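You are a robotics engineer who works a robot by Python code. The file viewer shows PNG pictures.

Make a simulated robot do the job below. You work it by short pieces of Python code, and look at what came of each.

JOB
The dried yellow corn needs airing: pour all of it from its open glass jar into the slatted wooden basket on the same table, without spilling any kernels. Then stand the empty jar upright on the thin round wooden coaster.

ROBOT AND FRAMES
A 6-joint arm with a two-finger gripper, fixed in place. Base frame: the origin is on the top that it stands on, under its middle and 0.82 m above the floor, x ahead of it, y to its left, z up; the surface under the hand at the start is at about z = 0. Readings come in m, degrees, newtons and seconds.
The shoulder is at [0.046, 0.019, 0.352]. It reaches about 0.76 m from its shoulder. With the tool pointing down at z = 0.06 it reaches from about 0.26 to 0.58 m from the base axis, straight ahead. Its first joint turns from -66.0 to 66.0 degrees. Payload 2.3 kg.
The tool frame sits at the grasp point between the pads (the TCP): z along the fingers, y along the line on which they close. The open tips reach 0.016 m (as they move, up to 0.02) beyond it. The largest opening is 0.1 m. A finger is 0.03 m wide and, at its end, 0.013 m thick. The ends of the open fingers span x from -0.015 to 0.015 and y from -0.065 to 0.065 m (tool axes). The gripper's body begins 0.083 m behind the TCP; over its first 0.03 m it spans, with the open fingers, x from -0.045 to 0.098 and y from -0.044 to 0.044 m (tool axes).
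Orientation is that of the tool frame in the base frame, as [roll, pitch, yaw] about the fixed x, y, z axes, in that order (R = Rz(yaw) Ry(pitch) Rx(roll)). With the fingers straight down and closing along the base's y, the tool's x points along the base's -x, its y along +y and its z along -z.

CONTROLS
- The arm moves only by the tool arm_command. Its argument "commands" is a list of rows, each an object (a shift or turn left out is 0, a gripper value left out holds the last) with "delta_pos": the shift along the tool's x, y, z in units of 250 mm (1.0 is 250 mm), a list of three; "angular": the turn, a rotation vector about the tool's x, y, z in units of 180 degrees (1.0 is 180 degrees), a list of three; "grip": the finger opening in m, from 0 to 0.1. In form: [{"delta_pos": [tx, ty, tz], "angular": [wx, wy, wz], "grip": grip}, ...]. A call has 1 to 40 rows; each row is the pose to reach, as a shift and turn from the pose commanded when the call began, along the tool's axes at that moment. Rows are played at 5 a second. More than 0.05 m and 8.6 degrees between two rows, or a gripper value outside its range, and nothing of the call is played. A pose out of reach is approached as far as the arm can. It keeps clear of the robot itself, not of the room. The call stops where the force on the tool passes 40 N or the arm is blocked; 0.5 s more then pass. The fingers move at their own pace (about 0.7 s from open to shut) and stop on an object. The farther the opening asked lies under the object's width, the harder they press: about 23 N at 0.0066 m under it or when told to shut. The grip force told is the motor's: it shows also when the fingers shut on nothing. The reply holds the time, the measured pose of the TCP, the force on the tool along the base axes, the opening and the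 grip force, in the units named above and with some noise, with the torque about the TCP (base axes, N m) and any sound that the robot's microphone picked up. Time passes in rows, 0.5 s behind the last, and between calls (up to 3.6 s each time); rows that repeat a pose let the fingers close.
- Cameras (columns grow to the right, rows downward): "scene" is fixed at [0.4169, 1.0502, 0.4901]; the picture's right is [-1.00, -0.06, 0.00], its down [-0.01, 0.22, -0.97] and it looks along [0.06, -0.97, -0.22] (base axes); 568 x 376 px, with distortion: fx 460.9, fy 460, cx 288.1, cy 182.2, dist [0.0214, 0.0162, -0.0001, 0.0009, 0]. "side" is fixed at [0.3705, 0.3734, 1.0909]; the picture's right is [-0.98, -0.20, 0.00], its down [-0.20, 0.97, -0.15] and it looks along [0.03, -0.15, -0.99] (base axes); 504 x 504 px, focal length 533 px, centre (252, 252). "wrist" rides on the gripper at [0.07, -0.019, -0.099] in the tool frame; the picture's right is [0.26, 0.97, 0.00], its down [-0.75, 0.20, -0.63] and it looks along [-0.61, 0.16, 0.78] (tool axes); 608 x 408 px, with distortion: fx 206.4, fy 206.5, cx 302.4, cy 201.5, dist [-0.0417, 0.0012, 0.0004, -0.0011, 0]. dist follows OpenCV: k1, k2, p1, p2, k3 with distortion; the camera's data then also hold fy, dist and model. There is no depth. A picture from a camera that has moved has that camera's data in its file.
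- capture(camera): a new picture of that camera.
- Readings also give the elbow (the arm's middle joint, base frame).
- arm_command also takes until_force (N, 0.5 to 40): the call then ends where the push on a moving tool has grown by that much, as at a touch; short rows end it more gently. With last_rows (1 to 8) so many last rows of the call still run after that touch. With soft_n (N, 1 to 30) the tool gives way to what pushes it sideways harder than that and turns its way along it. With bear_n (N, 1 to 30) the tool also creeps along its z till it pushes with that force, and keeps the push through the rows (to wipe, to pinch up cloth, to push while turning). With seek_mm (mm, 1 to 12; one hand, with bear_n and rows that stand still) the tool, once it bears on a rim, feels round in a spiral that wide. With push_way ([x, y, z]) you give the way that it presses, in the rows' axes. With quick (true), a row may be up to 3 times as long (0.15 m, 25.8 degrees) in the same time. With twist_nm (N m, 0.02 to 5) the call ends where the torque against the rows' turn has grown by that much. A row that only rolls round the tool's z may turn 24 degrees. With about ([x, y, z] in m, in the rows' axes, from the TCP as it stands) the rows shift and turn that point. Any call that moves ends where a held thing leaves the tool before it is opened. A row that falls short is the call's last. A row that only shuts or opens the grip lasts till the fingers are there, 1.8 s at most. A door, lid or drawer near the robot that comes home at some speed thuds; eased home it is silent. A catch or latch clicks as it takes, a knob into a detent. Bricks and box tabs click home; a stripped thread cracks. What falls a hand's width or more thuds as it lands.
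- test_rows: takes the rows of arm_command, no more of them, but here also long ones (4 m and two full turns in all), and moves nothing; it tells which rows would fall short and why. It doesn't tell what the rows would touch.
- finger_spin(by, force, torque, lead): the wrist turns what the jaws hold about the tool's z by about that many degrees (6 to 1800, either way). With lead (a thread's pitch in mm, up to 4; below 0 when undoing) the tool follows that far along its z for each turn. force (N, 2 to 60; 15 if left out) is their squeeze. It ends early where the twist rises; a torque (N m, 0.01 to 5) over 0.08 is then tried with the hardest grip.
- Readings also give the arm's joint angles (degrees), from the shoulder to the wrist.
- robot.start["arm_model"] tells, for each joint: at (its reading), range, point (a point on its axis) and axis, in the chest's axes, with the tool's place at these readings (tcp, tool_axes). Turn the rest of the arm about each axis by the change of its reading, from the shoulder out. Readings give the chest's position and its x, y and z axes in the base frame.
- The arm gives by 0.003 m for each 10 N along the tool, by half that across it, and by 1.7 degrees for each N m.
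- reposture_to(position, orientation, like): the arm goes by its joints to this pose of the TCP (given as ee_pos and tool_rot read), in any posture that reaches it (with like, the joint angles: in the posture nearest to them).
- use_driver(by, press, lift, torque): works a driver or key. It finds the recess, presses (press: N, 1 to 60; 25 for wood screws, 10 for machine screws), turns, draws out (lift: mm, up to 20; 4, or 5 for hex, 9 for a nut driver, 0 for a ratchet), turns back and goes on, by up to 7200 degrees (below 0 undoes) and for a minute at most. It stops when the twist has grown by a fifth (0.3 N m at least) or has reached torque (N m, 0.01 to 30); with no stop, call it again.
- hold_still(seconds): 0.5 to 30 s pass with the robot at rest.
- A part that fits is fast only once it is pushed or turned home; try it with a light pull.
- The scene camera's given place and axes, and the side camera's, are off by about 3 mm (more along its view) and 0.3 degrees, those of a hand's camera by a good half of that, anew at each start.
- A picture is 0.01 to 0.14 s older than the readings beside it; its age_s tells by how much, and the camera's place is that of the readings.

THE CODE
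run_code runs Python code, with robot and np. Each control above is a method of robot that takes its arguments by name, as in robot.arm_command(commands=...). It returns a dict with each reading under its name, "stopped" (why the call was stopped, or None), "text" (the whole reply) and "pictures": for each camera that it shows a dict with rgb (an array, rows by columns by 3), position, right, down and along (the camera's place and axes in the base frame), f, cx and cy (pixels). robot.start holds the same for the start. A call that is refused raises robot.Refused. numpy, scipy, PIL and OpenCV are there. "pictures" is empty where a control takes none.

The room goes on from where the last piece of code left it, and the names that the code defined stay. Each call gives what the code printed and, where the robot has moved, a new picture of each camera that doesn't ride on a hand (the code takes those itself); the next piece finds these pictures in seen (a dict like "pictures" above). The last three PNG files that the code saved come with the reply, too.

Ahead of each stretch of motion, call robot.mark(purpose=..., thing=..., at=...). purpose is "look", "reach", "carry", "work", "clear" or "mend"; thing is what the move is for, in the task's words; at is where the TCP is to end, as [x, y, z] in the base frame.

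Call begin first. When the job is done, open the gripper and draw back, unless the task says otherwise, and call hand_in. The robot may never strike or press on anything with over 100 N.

Request:
begin()

```text
The code runs in /workdir/runs/start0.
time_s: 0.0
ee_pos: [0.3621, 0.1495, 0.4631]
tool_rot: [179.9, 0.1, 179.9]
contact_force: [1.0, -0.3, 0.8]
wrist_torque: [-0.03, 0.01, 0.01]
finger_gap: 0.1
grip_force: 0.0
joint angles: [-22.4, 14.8, 0.0, 71.0, 0.0, 94.1, 22.4]
elbow: [0.1395, 0.0567, 0.6337]
chest position: [0.0007, -0.0013, 0.352]
chest axes: [[1.0, 0.0, 0.0], [0.0, 1.0, 0.0], [0.0, 0.0, 1.0]]
at 0 s; pictures: scene, side
```

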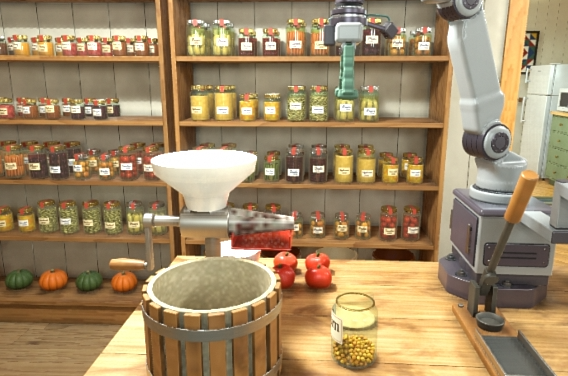

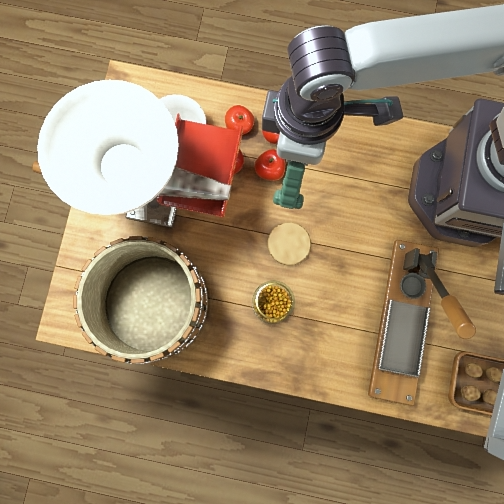

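```python
from PIL import Image
import cv2
print({k:(v if k!='pictures' else None) for k,v in robot.start.items()})
P={}
for c in ['scene','side','wrist']:
    r=robot.capture(camera=c)
    p=r['pictures'][c]
    P[c]=p
    print(c,{k:v for k,v in p.items() if k!='rgb'})
    im=Image.fromarray(p['rgb'])
    im.resize((im.width*3,im.height*3),Image.LANCZOS).save(f'{c}0.png')
```

```text
{'stopped': None, 'text': 'time_s: 0.0\nee_pos: [0.3621, 0.1495, 0.4631]\ntool_rot: [179.9, 0.1, 179.9]\ncontact_force: [1.0, -0.3, 0.8]\nwrist_torque: [-0.03, 0.01, 0.01]\nfinger_gap: 0.1\ngrip_force: 0.0\njoint angles: [-22.4, 14.8, 0.0, 71.0, 0.0, 94.1, 22.4]\nelbow: [0.1395, 0.0567, 0.6337]\nchest position: [0.0007, -0.0013, 0.352]\nchest axes: [[1.0, 0.0, 0.0], [0.0, 1.0, 0.0], [0.0, 0.0, 1.0]]', 'time_s': 0.0, 'ee_pos': [0.3621, 0.1495, 0.4631], 'tool_rot': [179.9, 0.1, 179.9], 'contact_force': [1.0, -0.3, 0.8], 'wrist_torque': [-0.03, 0.01, 0.01], 'finger_gap': 0.1, 'grip_force': 0.0, 'joint angles': [-22.4, 14.8, 0.0, 71.0, 0.0, 94.1, 22.4], 'elbow': [0.1395, 0.0567, 0.6337], 'chest position': [0.0007, -0.0013, 0.352], 'chest axes': [[1.0, 0.0, 0.0], [0.0, 1.0, 0.0], [0.0, 0.0, 1.0]], 'pictures': None, 'arm_model': {'at': [-22.36, 14.76, 0.0, 71.02, 0.04, 94.12, 22.45], 'range': [[-64.0, 64.0], [-84.0, 118.0], [0.0, 0.0], [2.0, 147.0], [-164.0, 164.0], [-115.0, 115.0], [-172.0, 172.0]], 'point': [[0.0, 0.0, -0.112], [0.0462, 0.019, 0.0], [0.0672, 0.0277, 0.0862], [0.1395, 0.0574, 0.2806], [0.2095, 0.0862, 0.3123], [0.3619, 0.1489, 0.3244], [0.3619, 0.149, 0.2614]], 'axis': [[0.0, 0.0, -1.0], [-0.3805, 0.9248, 0.0], [0.0, 0.0, 0.0], [-0.3805, 0.9248, 0.0], [0.9223, 0.3795, 0.0736], [-0.3805, 0.9248, 0.0007], [0.0013, 0.0013, -1.0]], 'slides': [False, False, False, False, False, False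, False], 'tcp': [0.3621, 0.1492, 0.1114], 'tool_axes': [[-1.0, 0.0014, -0.0013], [0.0014, 1.0, 0.0013], [0.0013, 0.0013, -1.0]]}}
scene {'position': array([0.4169, 1.0502, 0.4901]), 'right': array([-0.9983, -0.058 ,  0.    ]), 'down': array([-0.013 ,  0.2243, -0.9744]), 'along': array([ 0.0565, -0.9728, -0.2246]), 'f': 460.9, 'cx': 288.1, 'cy': 182.2, 'fy': 460.0, 'dist': array([ 0.0214,  0.0162, -0.0001,  0.0009,  0.    ]), 'model': 'radial', 'age_s': 0.077}
side {'position': array([0.3705, 0.3734, 1.0909]), 'right': array([-0.9788, -0.2046,  0.    ]), 'down': array([-0.2022,  0.9674, -0.1521]), 'along': array([ 0.0311, -0.1489, -0.9884]), 'f': 533.3, 'cx': 252.0, 'cy': 252.0, 'age_s': 0.107}
wrist {'position': array([0.2919, 0.1308, 0.5628]), 'right': array([-2.573e-01,  9.663e-01,  6.000e-04]), 'down': array([0.7504, 0.1995, 0.63  ]), 'along': array([ 0.6087,  0.1626, -0.7765]), 'f': 206.4, 'cx': 302.4, 'cy': 201.5, 'fy': 206.5, 'dist': array([-0.0417,  0.0012,  0.0004, -0.0011,  0.    ]), 'model': 'radial', 'age_s': 0.077}
at 0 s; pictures: scene0.png, side0.png, wrist0.png
```

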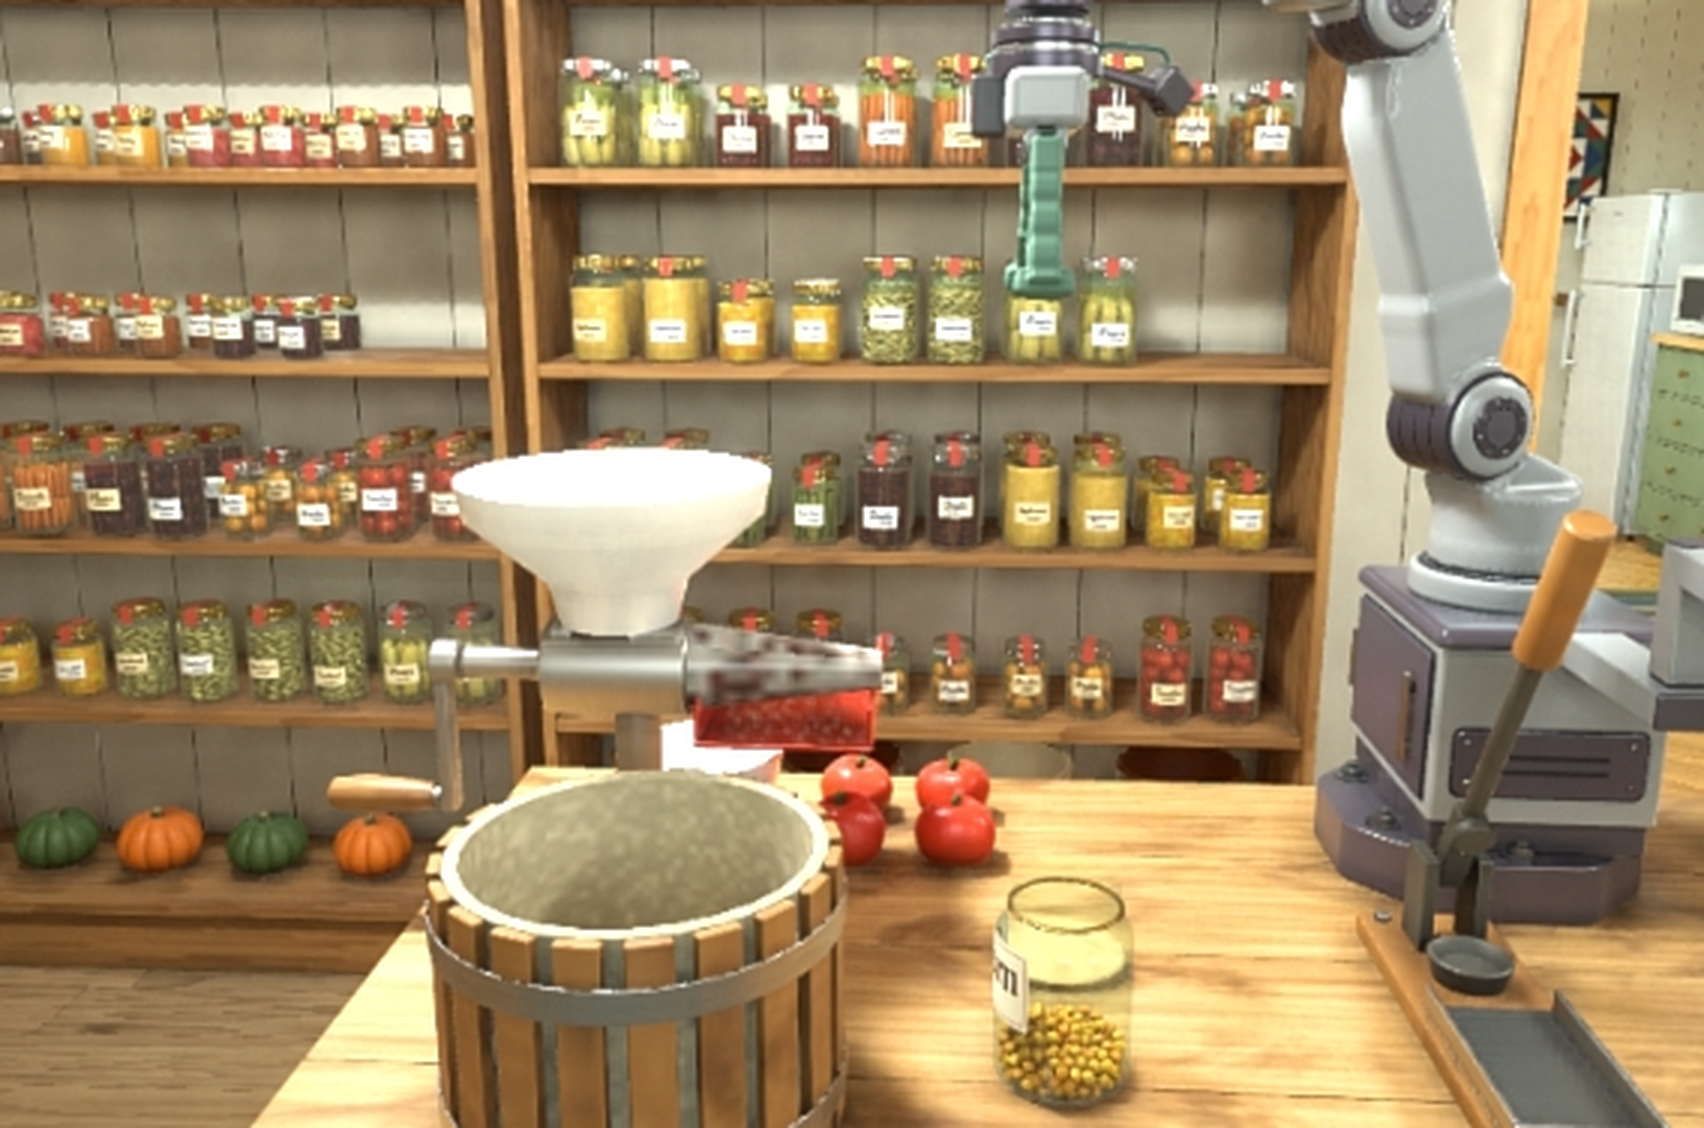

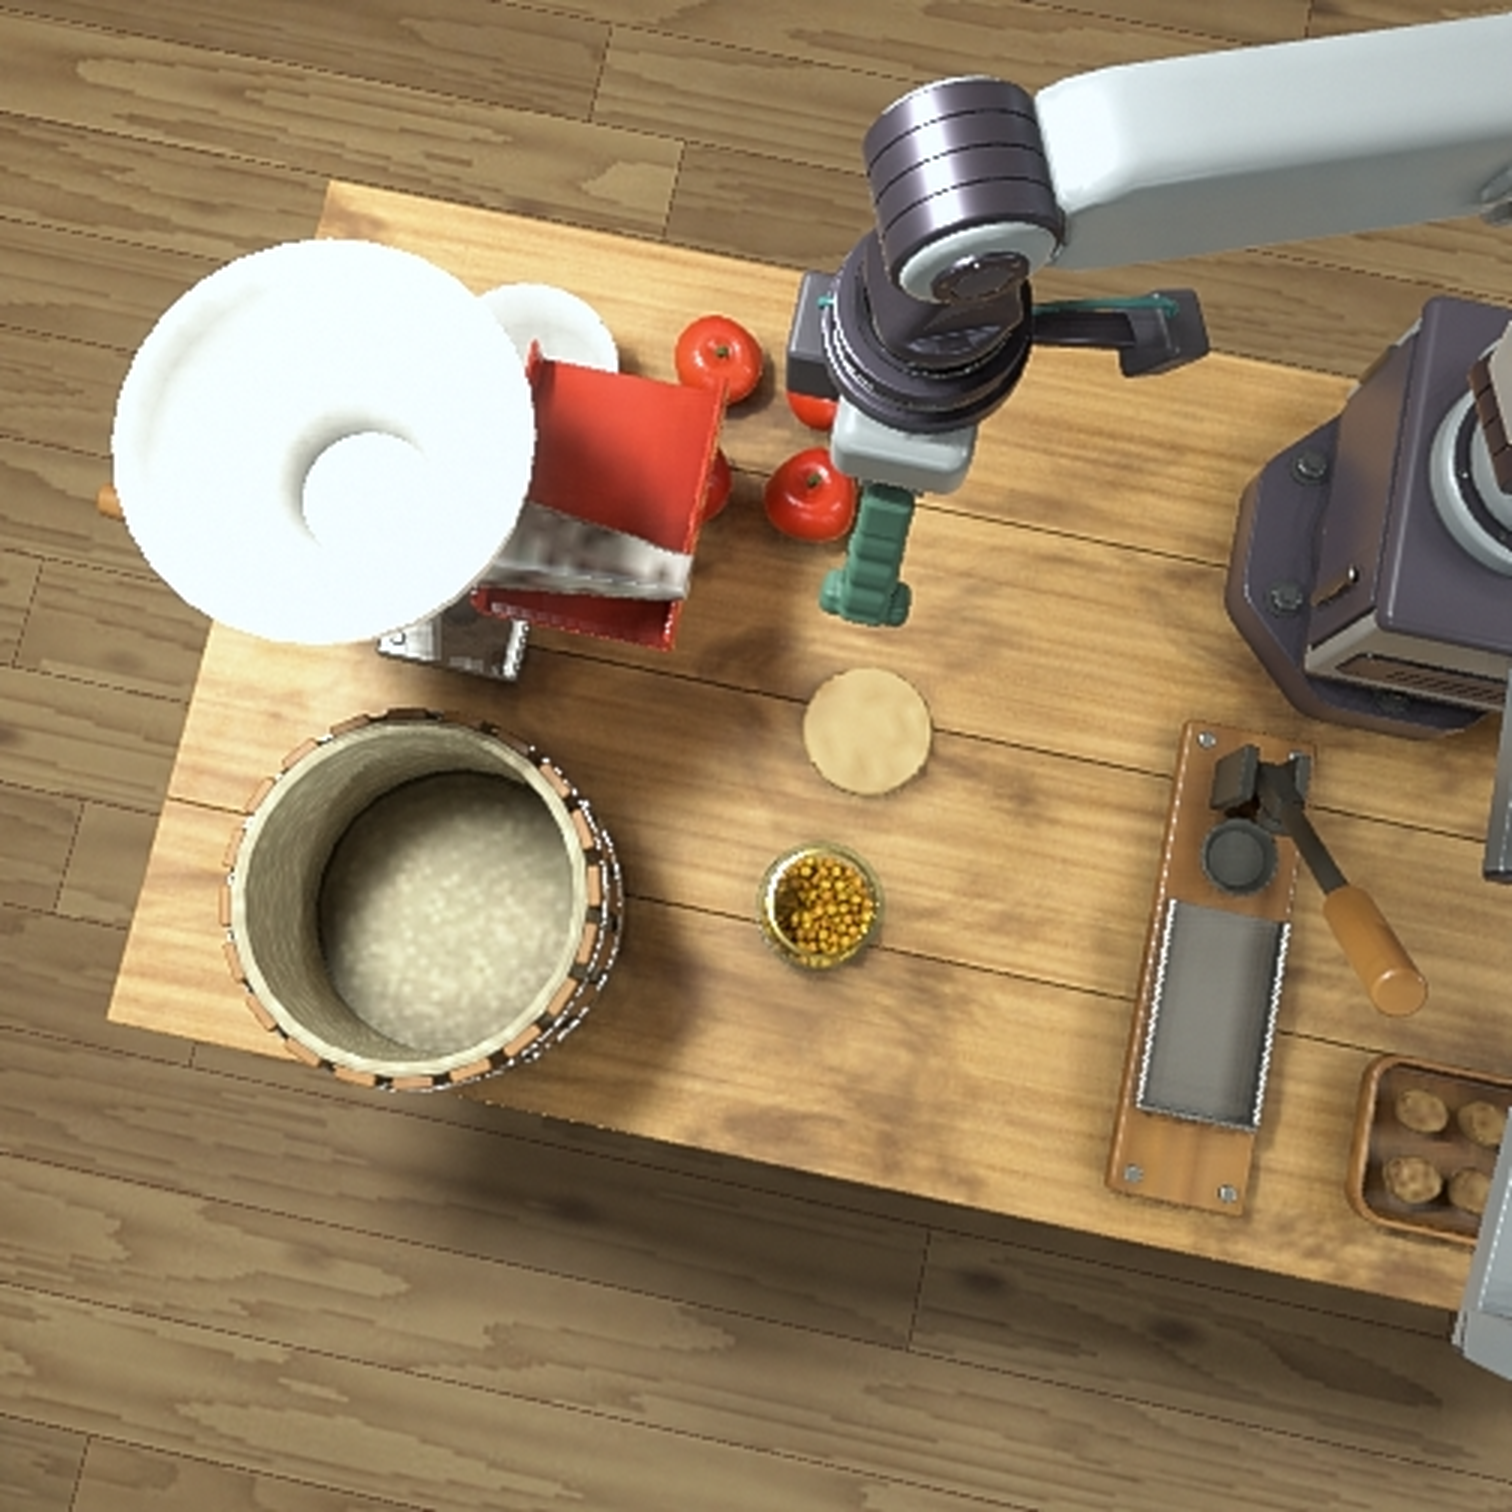

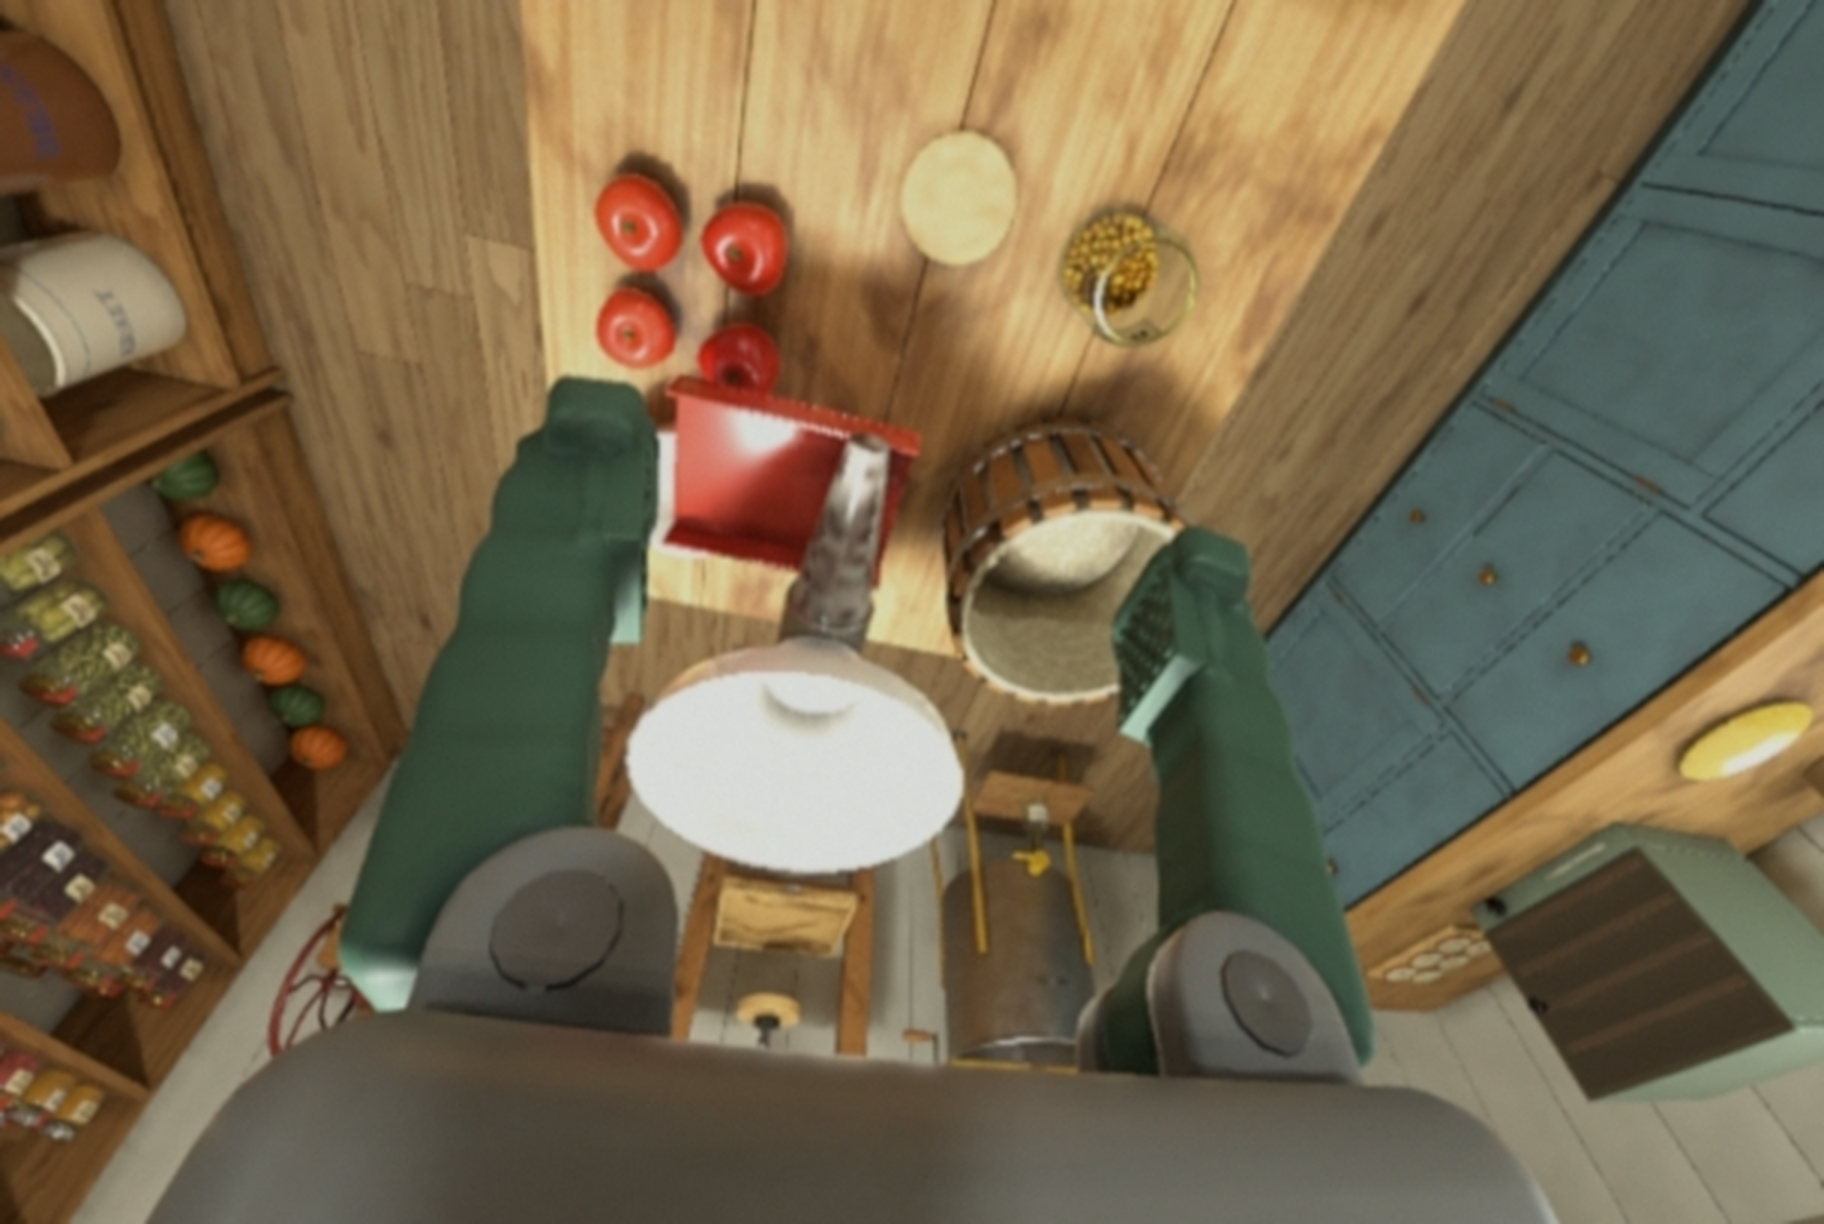

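```python
def Kd(p):
    K=np.array([[p['f'],0,p['cx']],[0,p.get('fy',p['f']),p['cy']],[0,0,1.]])
    d=np.array(p.get('dist',np.zeros(5)),float)
    R=np.array([p['right'],p['down'],p['along']],float)
    return K,d,R
def proj(p,X):
    K,d,R=Kd(p)
    X=np.atleast_2d(np.array(X,float))
    Xc=(X-p['position'])@R.T
    uv,_=cv2.projectPoints(Xc.reshape(-1,1,3),np.zeros(3),np.zeros(3),K,d)
    return uv.reshape(-1,2)
def ray(p,u,v):
    K,d,R=Kd(p)
    n=cv2.undistortPoints(np.array([[[u,v]]],float),K,d).ravel()
    r=R.T@np.array([n[0],n[1],1.])
    return r/np.linalg.norm(r)
def onz(p,u,v,z):
    r=ray(p,u,v);t=(z-p['position'][2])/r[2]
    return p['position']+t*r
def tri(obs):
    A=np.zeros((3,3));b=np.zeros(3)
    for p,u,v in obs:
        r=ray(p,u,v);M=np.eye(3)-np.outer(r,r);A+=M;b+=M@p['position']
    return np.linalg.solve(A,b)
def avgcap(c,n=8):
    ps=[robot.capture(camera=c)['pictures'][c] for i in range(n)]
    p=dict(ps[0]);p['rgb']=np.mean([q['rgb'] for q in ps],0).round().astype(np.uint8)
    return p
def crop(p,box,s,name=None,curves=[],grid=0):
    x0,y0,x1,y1=box
    im=np.array(Image.fromarray(p['rgb'][y0:y1,x0:x1]).resize(((x1-x0)*s,(y1-y0)*s),Image.BICUBIC))
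    for C in curves:
        uv=proj(p,C)
        q=(uv-[x0,y0]+0.5)*s-0.5
        for a in q:
            cv2.circle(im,(int(round(a[0])),int(round(a[1]))),1,(0,0,255),-1)
    if grid:
        for u in range((x0//grid+1)*grid,x1,grid):
            x=int((u-x0+.5)*s);cv2.line(im,(x,0),(x,8),(255,0,255),1);cv2.putText(im,str(u),(x-12,22),0,0.4,(255,0,255),1)
        for v in range((y0//grid+1)*grid,y1,grid):
            y=int((v-y0+.5)*s);cv2.line(im,(0,y),(8,y),(255,0,255),1);cv2.putText(im,str(v),(10,y+4),0,0.4,(255,0,255),1)
    if name: Image.fromarray(im).save(name)
    return im
def circ(x,y,z,r,n=48):
    t=np.linspace(0,2*np.pi,n,endpoint=False)
    return np.c_[x+r*np.cos(t),y+r*np.sin(t),np.full(n,z)]
for c in P: P[c]=avgcap(c)
crop(P['scene'],(310,276,400,376),12,'a.png',grid=10)
crop(P['side'],(240,210,325,335),10,'b.png',grid=10)
crop(P['wrist'],(290,30,410,130),10,'c.png',grid=10)
print('coaster',onz(P['side'],289,243.5,0.004),onz(P['wrist'],319.5,65.5,0.004), tri([(P['side'],289,243.5),(P['wrist'],319.5,65.5)]))
print('jar rim',tri([(P['side'],272.5,301),(P['scene'],355,301.5),(P['wrist'],381.5,95)]))
print('basket rim',tri([(P['side'],136.5,299),(P['scene'],211.5,285)]))
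```

```text
coaster [0.33347644 0.17661344 0.004     ] [0.33036777 0.18235917 0.004     ] [0.33167154 0.18014707 0.01864246]
jar rim [0.34262871 0.30836645 0.10721367]
basket rim [0.58253857 0.35546859 0.1535734 ]
at 0 s; pictures: a.png, b.png, c.png
```

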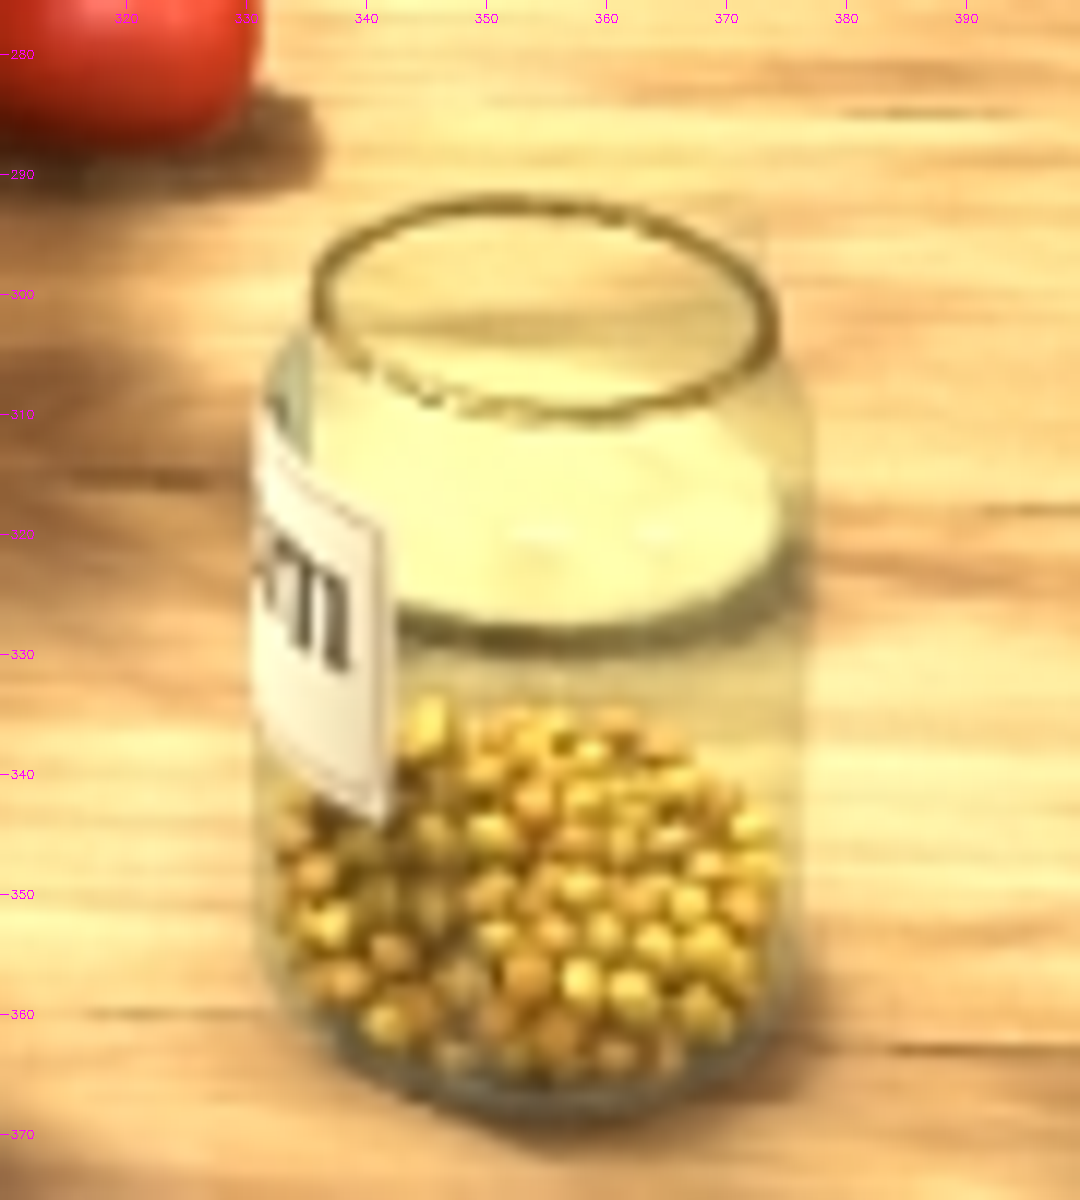

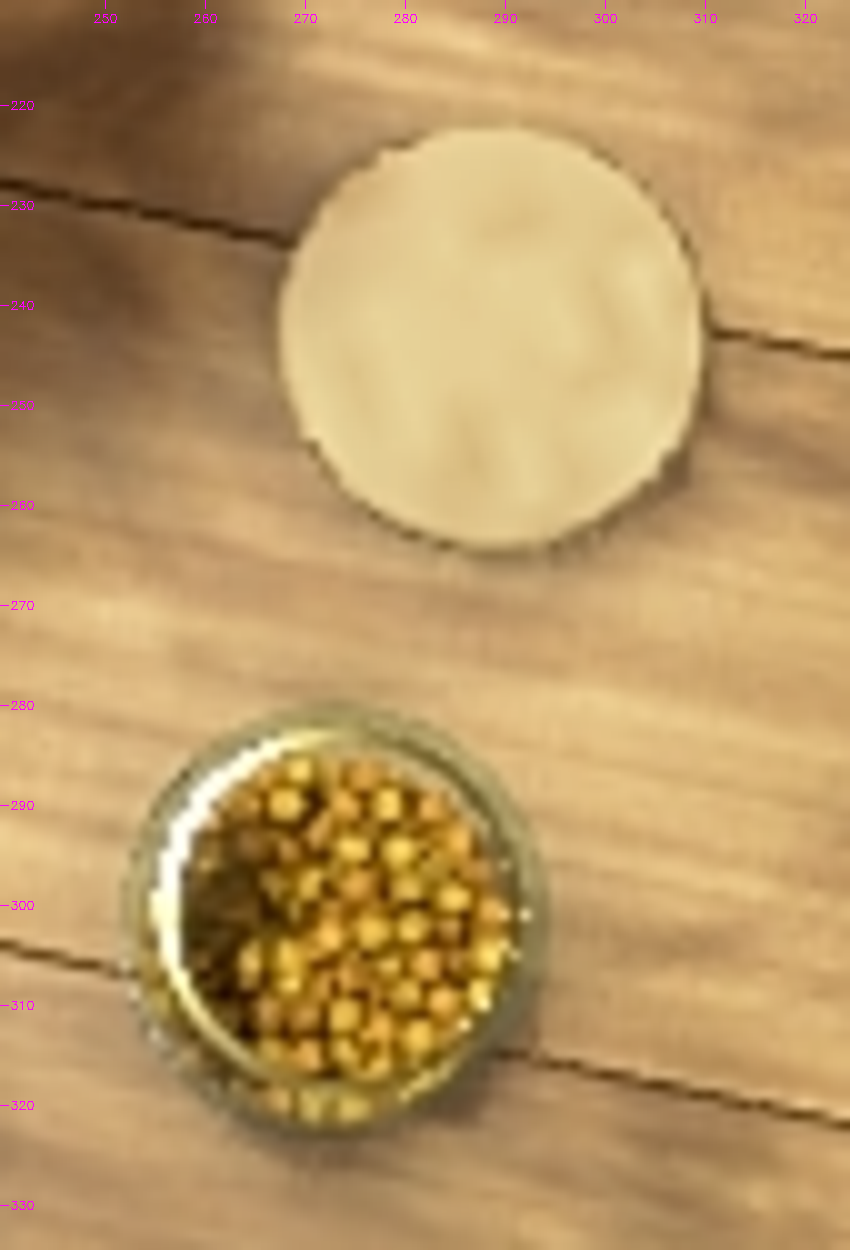

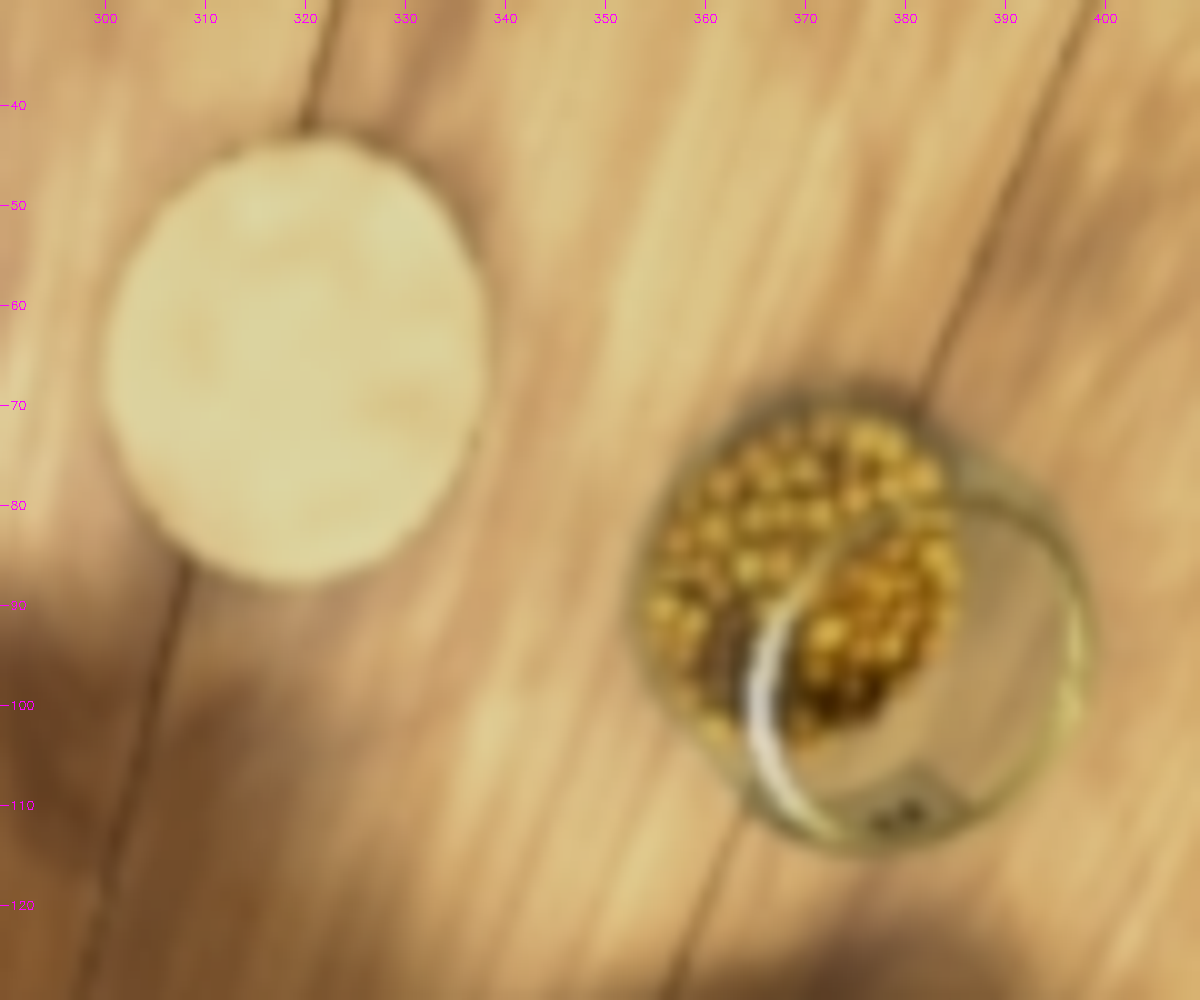

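```python
from scipy.optimize import least_squares
def fitcirc(obs,x0,fixz=None):
    def res(q):
        x,y,z,r=q
        if fixz is not None: z=fixz
        out=[]
        for p,pts in obs:
            uv=proj(p,circ(x,y,z,r,1440))
            for a in pts:
                d=np.linalg.norm(uv-a,axis=1);i=d.argmin()
                t=uv[(i+1)%1440]-uv[i-1];t/=np.linalg.norm(t)
                e=np.array(a)-uv[i]
                out.append(t[0]*e[1]-t[1]*e[0])
        return np.array(out)
    s=least_squares(res,x0,diff_step=1e-3)
    return s.x.round(4),np.round(np.sqrt(np.mean(s.fun**2)),2)
def cpx(pts,box,s): return [((a+.5)/s-.5+box[0],(b+.5)/s-.5+box[1]) for a,b in pts]
rim_sc=cpx([(318,295),(380,230),(520,203),(660,230),(770,325),(700,392),(570,416),(430,395)],(310,276),12)
rim_si=cpx([(163,910),(205,795),(330,733),(460,785),(515,910),(460,1040),(340,1088),(215,1035)],(240,210),10)
rim_wr=cpx([(760,700),(810,575),(970,503),(1060,570),(1076,690),(1010,800),(880,845),(790,800)],(290,30),10)
print('rim',fitcirc([(P['scene'],rim_sc),(P['side'],rim_si),(P['wrist'],rim_wr)],[.343,.308,.107,.033]))
print('rim sc wr',fitcirc([(P['scene'],rim_sc),(P['wrist'],rim_wr)],[.343,.308,.107,.033]))
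co_si=cpx([(278,335),(335,190),(490,126),(640,185),(704,335),(645,480),(490,545),(340,485)],(240,210),10)
co_wr=cpx([(103,370),(160,205),(320,138),(440,200),(488,350),(440,510),(290,584),(160,525)],(290,30),10)
co_sc=cpx([(420,605),(550,625),(680,607),(760,565),(778,515),(740,455)],(310,276),12)
print('coaster',fitcirc([(P['scene'],co_sc),(P['side'],co_si),(P['wrist'],co_wr)],[.332,.18,.007,.043]))
for c,pts in [('side',co_si),('wrist',co_wr),('scene',co_sc)]: print(c,fitcirc([(P[c],pts)],[.332,.18,.006,.043],fixz=.006))
b_sc=cpx([(441,865),(500,805),(660,771),(790,793),(829,845),(770,907),(610,941),(480,917)],(0,0),3)
b_si=cpx([(232,900),(280,780),(415,720),(540,775),(589,895),(540,1020),(410,1077),(285,1025)],(0,0),3)
b_wr=cpx([(963,625),(1000,547),(1100,510),(1160,520),(990,678),(1060,699)],(0,0),3)
print('basket liner outer',fitcirc([(P['scene'],b_sc),(P['side'],b_si),(P['wrist'],b_wr)],[.58,.355,.153,.1]))
f_sc=cpx([(452,482),(520,457),(620,449),(720,453),(771,470)],(0,0),3)
f_si=cpx([(113,445),(175,295),(335,239),(480,300),(535,435),(470,590),(315,644),(170,585)],(0,0),3)
f_wr=cpx([(627,755),(680,832),(800,871),(920,845),(962,780)],(0,0),3)
print('funnel',fitcirc([(P['scene'],f_sc),(P['side'],f_si),(P['wrist'],f_wr)],[.62,.1,.3,.1]))
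print('screen tip',tri([(P['side'],690/3,575/3),(P['scene'],880/3,668/3),(P['wrist'],868/3,440/3)]))
print('chute corner',tri([(P['side'],672/3,645/3),(P['wrist'],920/3,440/3)]))
print('lever top',tri([(P['side'],1402/3,990/3),(P['scene'],1590/3,522/3)]))
print('lever pivot',tri([(P['side'],1280/3,790/3),(P['scene'],1465/3,845/3)]))
for uv in [(1188,720),(1108,1190),(1243,1213),(1312,745)]: print('board',onz(P['side'],uv[0]/3,uv[1]/3,0.015))
for uv in [(330,182),(108,1018),(1450,1305)]: print('table',onz(P['side'],uv[0]/3,uv[1]/3,0.0))
for uv in [(812,495),(718,360)]: print('tomato',onz(P['side'],uv[0]/3,uv[1]/3,0.03))
J=[circ(.3426,.3084,z,r) for z,r in [(0,.039),(.107,.033),(.09,.039)]]
crop(P['scene'],(310,276,400,376),10,'a.png',J,grid=10);
crop(P['scene'],(300,0,420,120),9,'b.png',grid=10);
```

```text
rim (array([0.3437, 0.3088, 0.1088, 0.0324]), np.float64(0.99))
rim sc wr (array([0.3436, 0.3116, 0.1094, 0.0323]), np.float64(0.32))
coaster (array([0.3338, 0.1792, 0.0076, 0.0442]), np.float64(0.94))
side (array([0.3346, 0.176 , 0.0046, 0.044 ]), np.float64(0.1))
wrist (array([0.3327, 0.1823, 0.006 , 0.0447]), np.float64(0.18))
scene (array([0.3325, 0.18  , 0.006 , 0.0416]), np.float64(0.15))
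basket liner outer (array([0.5802, 0.3557, 0.1608, 0.1033]), np.float64(0.96))
funnel (array([0.6372, 0.147 , 0.3309, 0.1051]), np.float64(0.94))
screen tip [0.45755529 0.14661383 0.19674739]
chute corner [0.45934508 0.18264181 0.17486728]
lever top [0.07589308 0.30647979 0.33672249]
lever pivot [0.07225637 0.17682059 0.09080379]
board [0.12075144 0.12663282 0.015     ]
board [0.1206628  0.44498546 0.015     ]
board [0.03204374 0.44133348 0.015     ]
board [0.0352447  0.12641945 0.015     ]
table [ 0.79603464 -0.14235781  0.        ]
table [0.79512889 0.4728644  0.        ]
table [-0.11474246  0.47226845  0.        ]
tomato [0.40333791 0.02782292 0.03      ]
tomato [ 0.48699007 -0.05451483  0.03      ]
at 0 s; pictures: a.png, b.png
```

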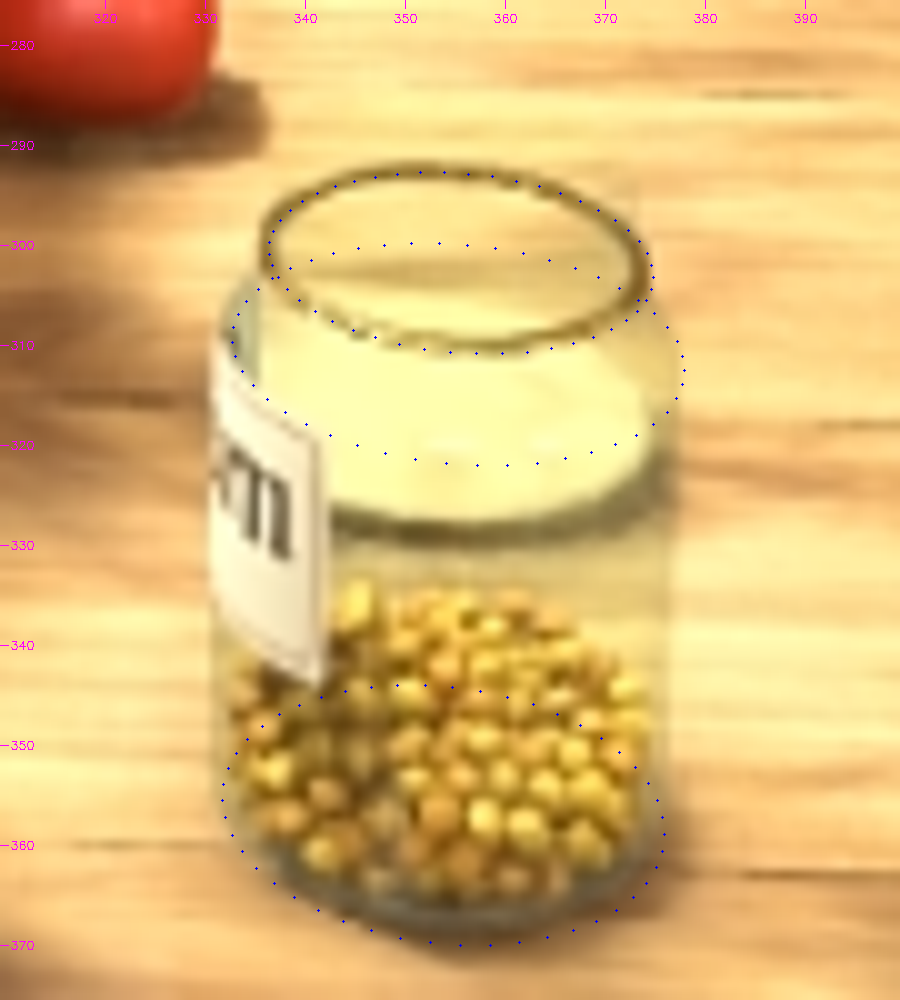

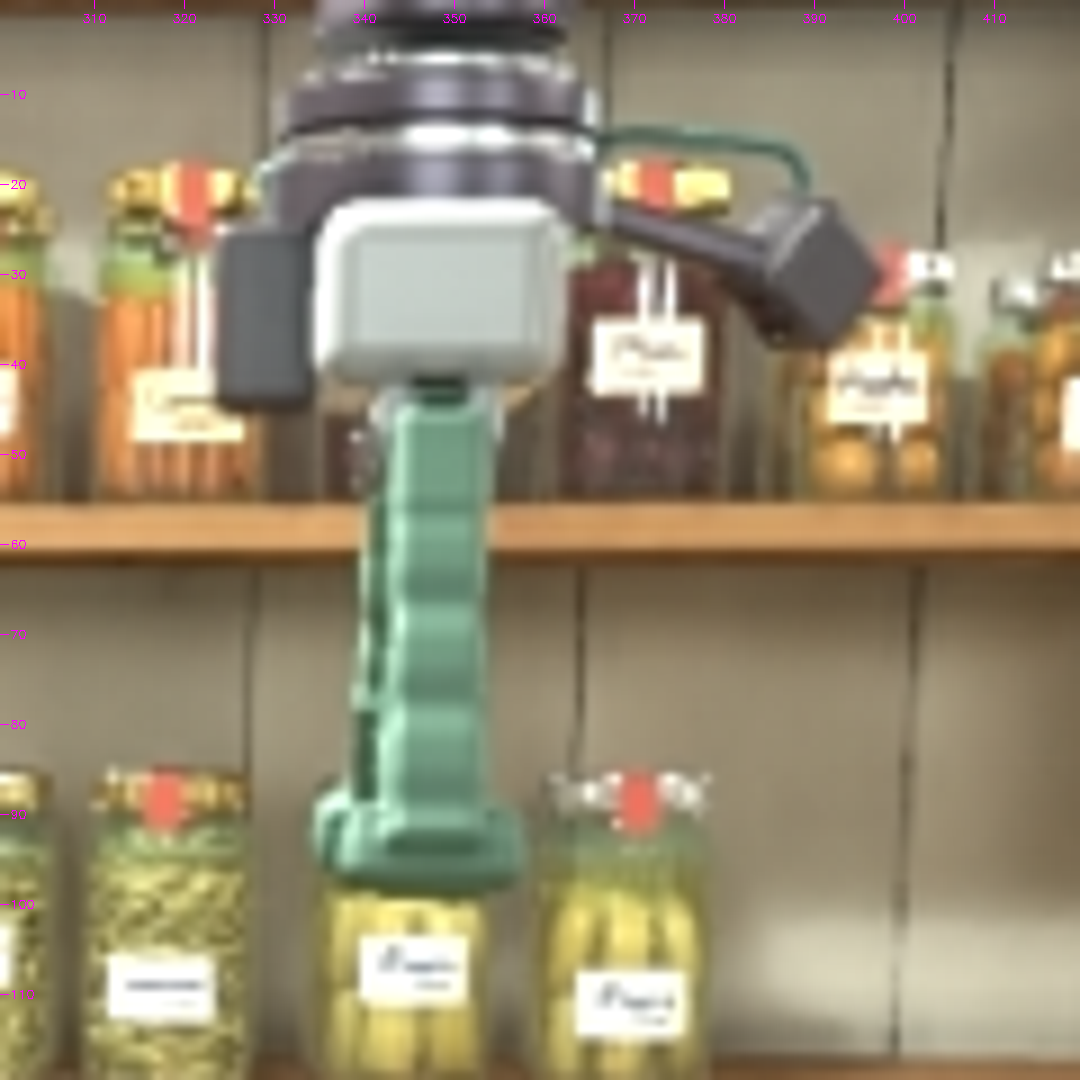

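```python
from scipy.spatial.transform import Rotation as Rot, Slerp
AM=robot.start['arm_model'];CH=np.array(robot.start['chest position'])
IDX=[0,1,3,4,5,6]
q0=np.array(AM['at'])[IDX];AX=np.array(AM['axis'])[IDX];PT=np.array(AM['point'])[IDX];RG=np.array(AM['range'])[IDX]
AX=AX/np.linalg.norm(AX,axis=1)[:,None]
R0=Rot.from_matrix(np.array(AM['tool_axes']).T).as_matrix()
def fk(q,links=False):
    R=np.eye(3);t=np.zeros(3);L=[]
    for i in range(6):
        L.append(R@PT[i]+t+CH)
        Ri=Rot.from_rotvec(AX[i]*np.radians(q[i]-q0[i])).as_matrix()
        t=R@(PT[i]-Ri@PT[i])+t;R=R@Ri
    p=R@np.array(AM['tcp'])+t+CH
    return (p,R@R0,L) if links else (p,R@R0)
def ik(p,R,qi):
    def f(q):
        a,B=fk(q);return np.r_[(a-p)*5,Rot.from_matrix(B@R.T).as_rotvec(),1e-5*(q-qi)]
    s=least_squares(f,qi);return s.x
def ori(head,pitch,roll):
    # tool z: heading, pitched down by pitch; roll 0 = camera underneath
    return (Rot.from_euler('z',head,degrees=True)*Rot.from_euler('y',90+pitch,degrees=True)*Rot.from_euler('z',roll,degrees=True)).as_matrix()
print(ori(0,90,0).round(2))
JAR=np.array([.3437,.311]);COA=np.array([.333,.1805]);BAS=np.array([.580,.357])
qi=np.array([-42,70,125,0,-70,0.])
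for phi in (30,35):
    h=np.degrees(np.arctan2(JAR[1],JAR[0]))
    R=ori(h,phi,0);p=np.r_[JAR,.058]
    print(phi,'grasp',ik(p,R,qi).round(1),'pre',ik(p-.08*R[:,2],R,qi).round(1))
    for hh in (28.5,42,50,60):
        R=ori(hh,phi,0);p=np.r_[COA,.064]
        print('  place',hh,ik(p,R,qi).round(1),'back',ik(p-.04*R[:,2]+[0,0,.04],R,qi).round(1))
# finger profile from the wrist picture
pw=dict(P['wrist']);Rt=Rot.from_euler('xyz',robot.start['tool_rot'],degrees=True).as_matrix();pt=np.array(robot.start['ee_pos'])
def intool(u,v,x):
    o=Rt.T@(pw['position']-pt);r=Rt.T@ray(pw,u,v);return (o+r*(x-o[0])/r[0]).round(4)
for n,uv,x in [('L inner',(615,620),.009),('L inner',(600,700),.009),('L inner',(592,820),.009),('L pad',(640,640),.015),('L pad',(655,440),.015),('R pad tip',(1172,545),.015),('R pad back',(1178,660),.015),('R inner',(1205,670),.009),('R inner',(1235,800),.009),('R inner',(1260,910),.009)]:
    print(n,intool(uv[0]/3,uv[1]/3,x))
crop(P['wrist'],(100,110,480,370),4,'a.png',grid=20);
crop(P['side'],(380,80,504,420),4,'b.png',grid=20);
```

```text
[[-1.  0.  0.]
 [ 0.  1.  0.]
 [-0.  0. -1.]]
30 grasp [-4.240e+01  7.570e+01  1.258e+02  2.000e-01 -8.150e+01  1.000e-01] pre [-42.5  73.7 145.1   0.3 -98.9   0.2]
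  place 28.5 [ -28.8   83.3  141.7    0.3 -105.1    0.3] back [ -28.9   77.9  157.8    0.4 -115.7    0.4]
  place 42 [-16.6  81.9 140.3 -22.1 -98.9 -16.9] back [ -11.7   74.5  155.7  -26.8 -104.7  -23.6]
  place 50 [-10.7  80.  138.1 -33.3 -91.1 -23. ] back [ -4.2  70.6 152.4 -38.5 -92.6 -29.3]
  place 60 [ -5.2  77.4 134.  -45.8 -80.4 -25.5] back [  2.   65.9 146.6 -51.4 -78.3 -29. ]
35 grasp [-4.240e+01  7.190e+01  1.262e+02  2.000e-01 -7.320e+01  1.000e-01] pre [-42.5  66.9 145.8   0.3 -87.7   0.2]
  place 28.5 [-28.8  78.6 143.    0.3 -96.6   0.2] back [ -28.9   70.2  158.9    0.3 -104.1    0.3]
  place 42 [-17.8  77.4 141.6 -19.6 -91.4 -14.9] back [-13.6  67.5 156.7 -23.  -95.3 -19.5]
  place 50 [-12.3  75.8 139.4 -30.2 -84.6 -20.7] back [ -6.6  64.4 153.5 -34.4 -85.  -25. ]
  place 60 [ -7.1  73.5 135.5 -42.6 -74.8 -23.6] back [ -0.6  60.5 147.8 -47.8 -72.2 -25.5]
L inner [ 0.009  -0.0424 -0.0378]
L inner [ 0.009  -0.0394 -0.0513]
L inner [ 0.009  -0.0347 -0.0662]
L pad [ 0.015  -0.0364 -0.0464]
L pad [ 0.015  -0.0496  0.0017]
R pad tip [0.015  0.0542 0.0094]
R pad back [ 0.015   0.0409 -0.0291]
R inner [ 0.009   0.0524 -0.0226]
R inner [ 0.009   0.0457 -0.0502]
R inner [ 0.009   0.0419 -0.0662]
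at 0 s; pictures: a.png, b.png
```

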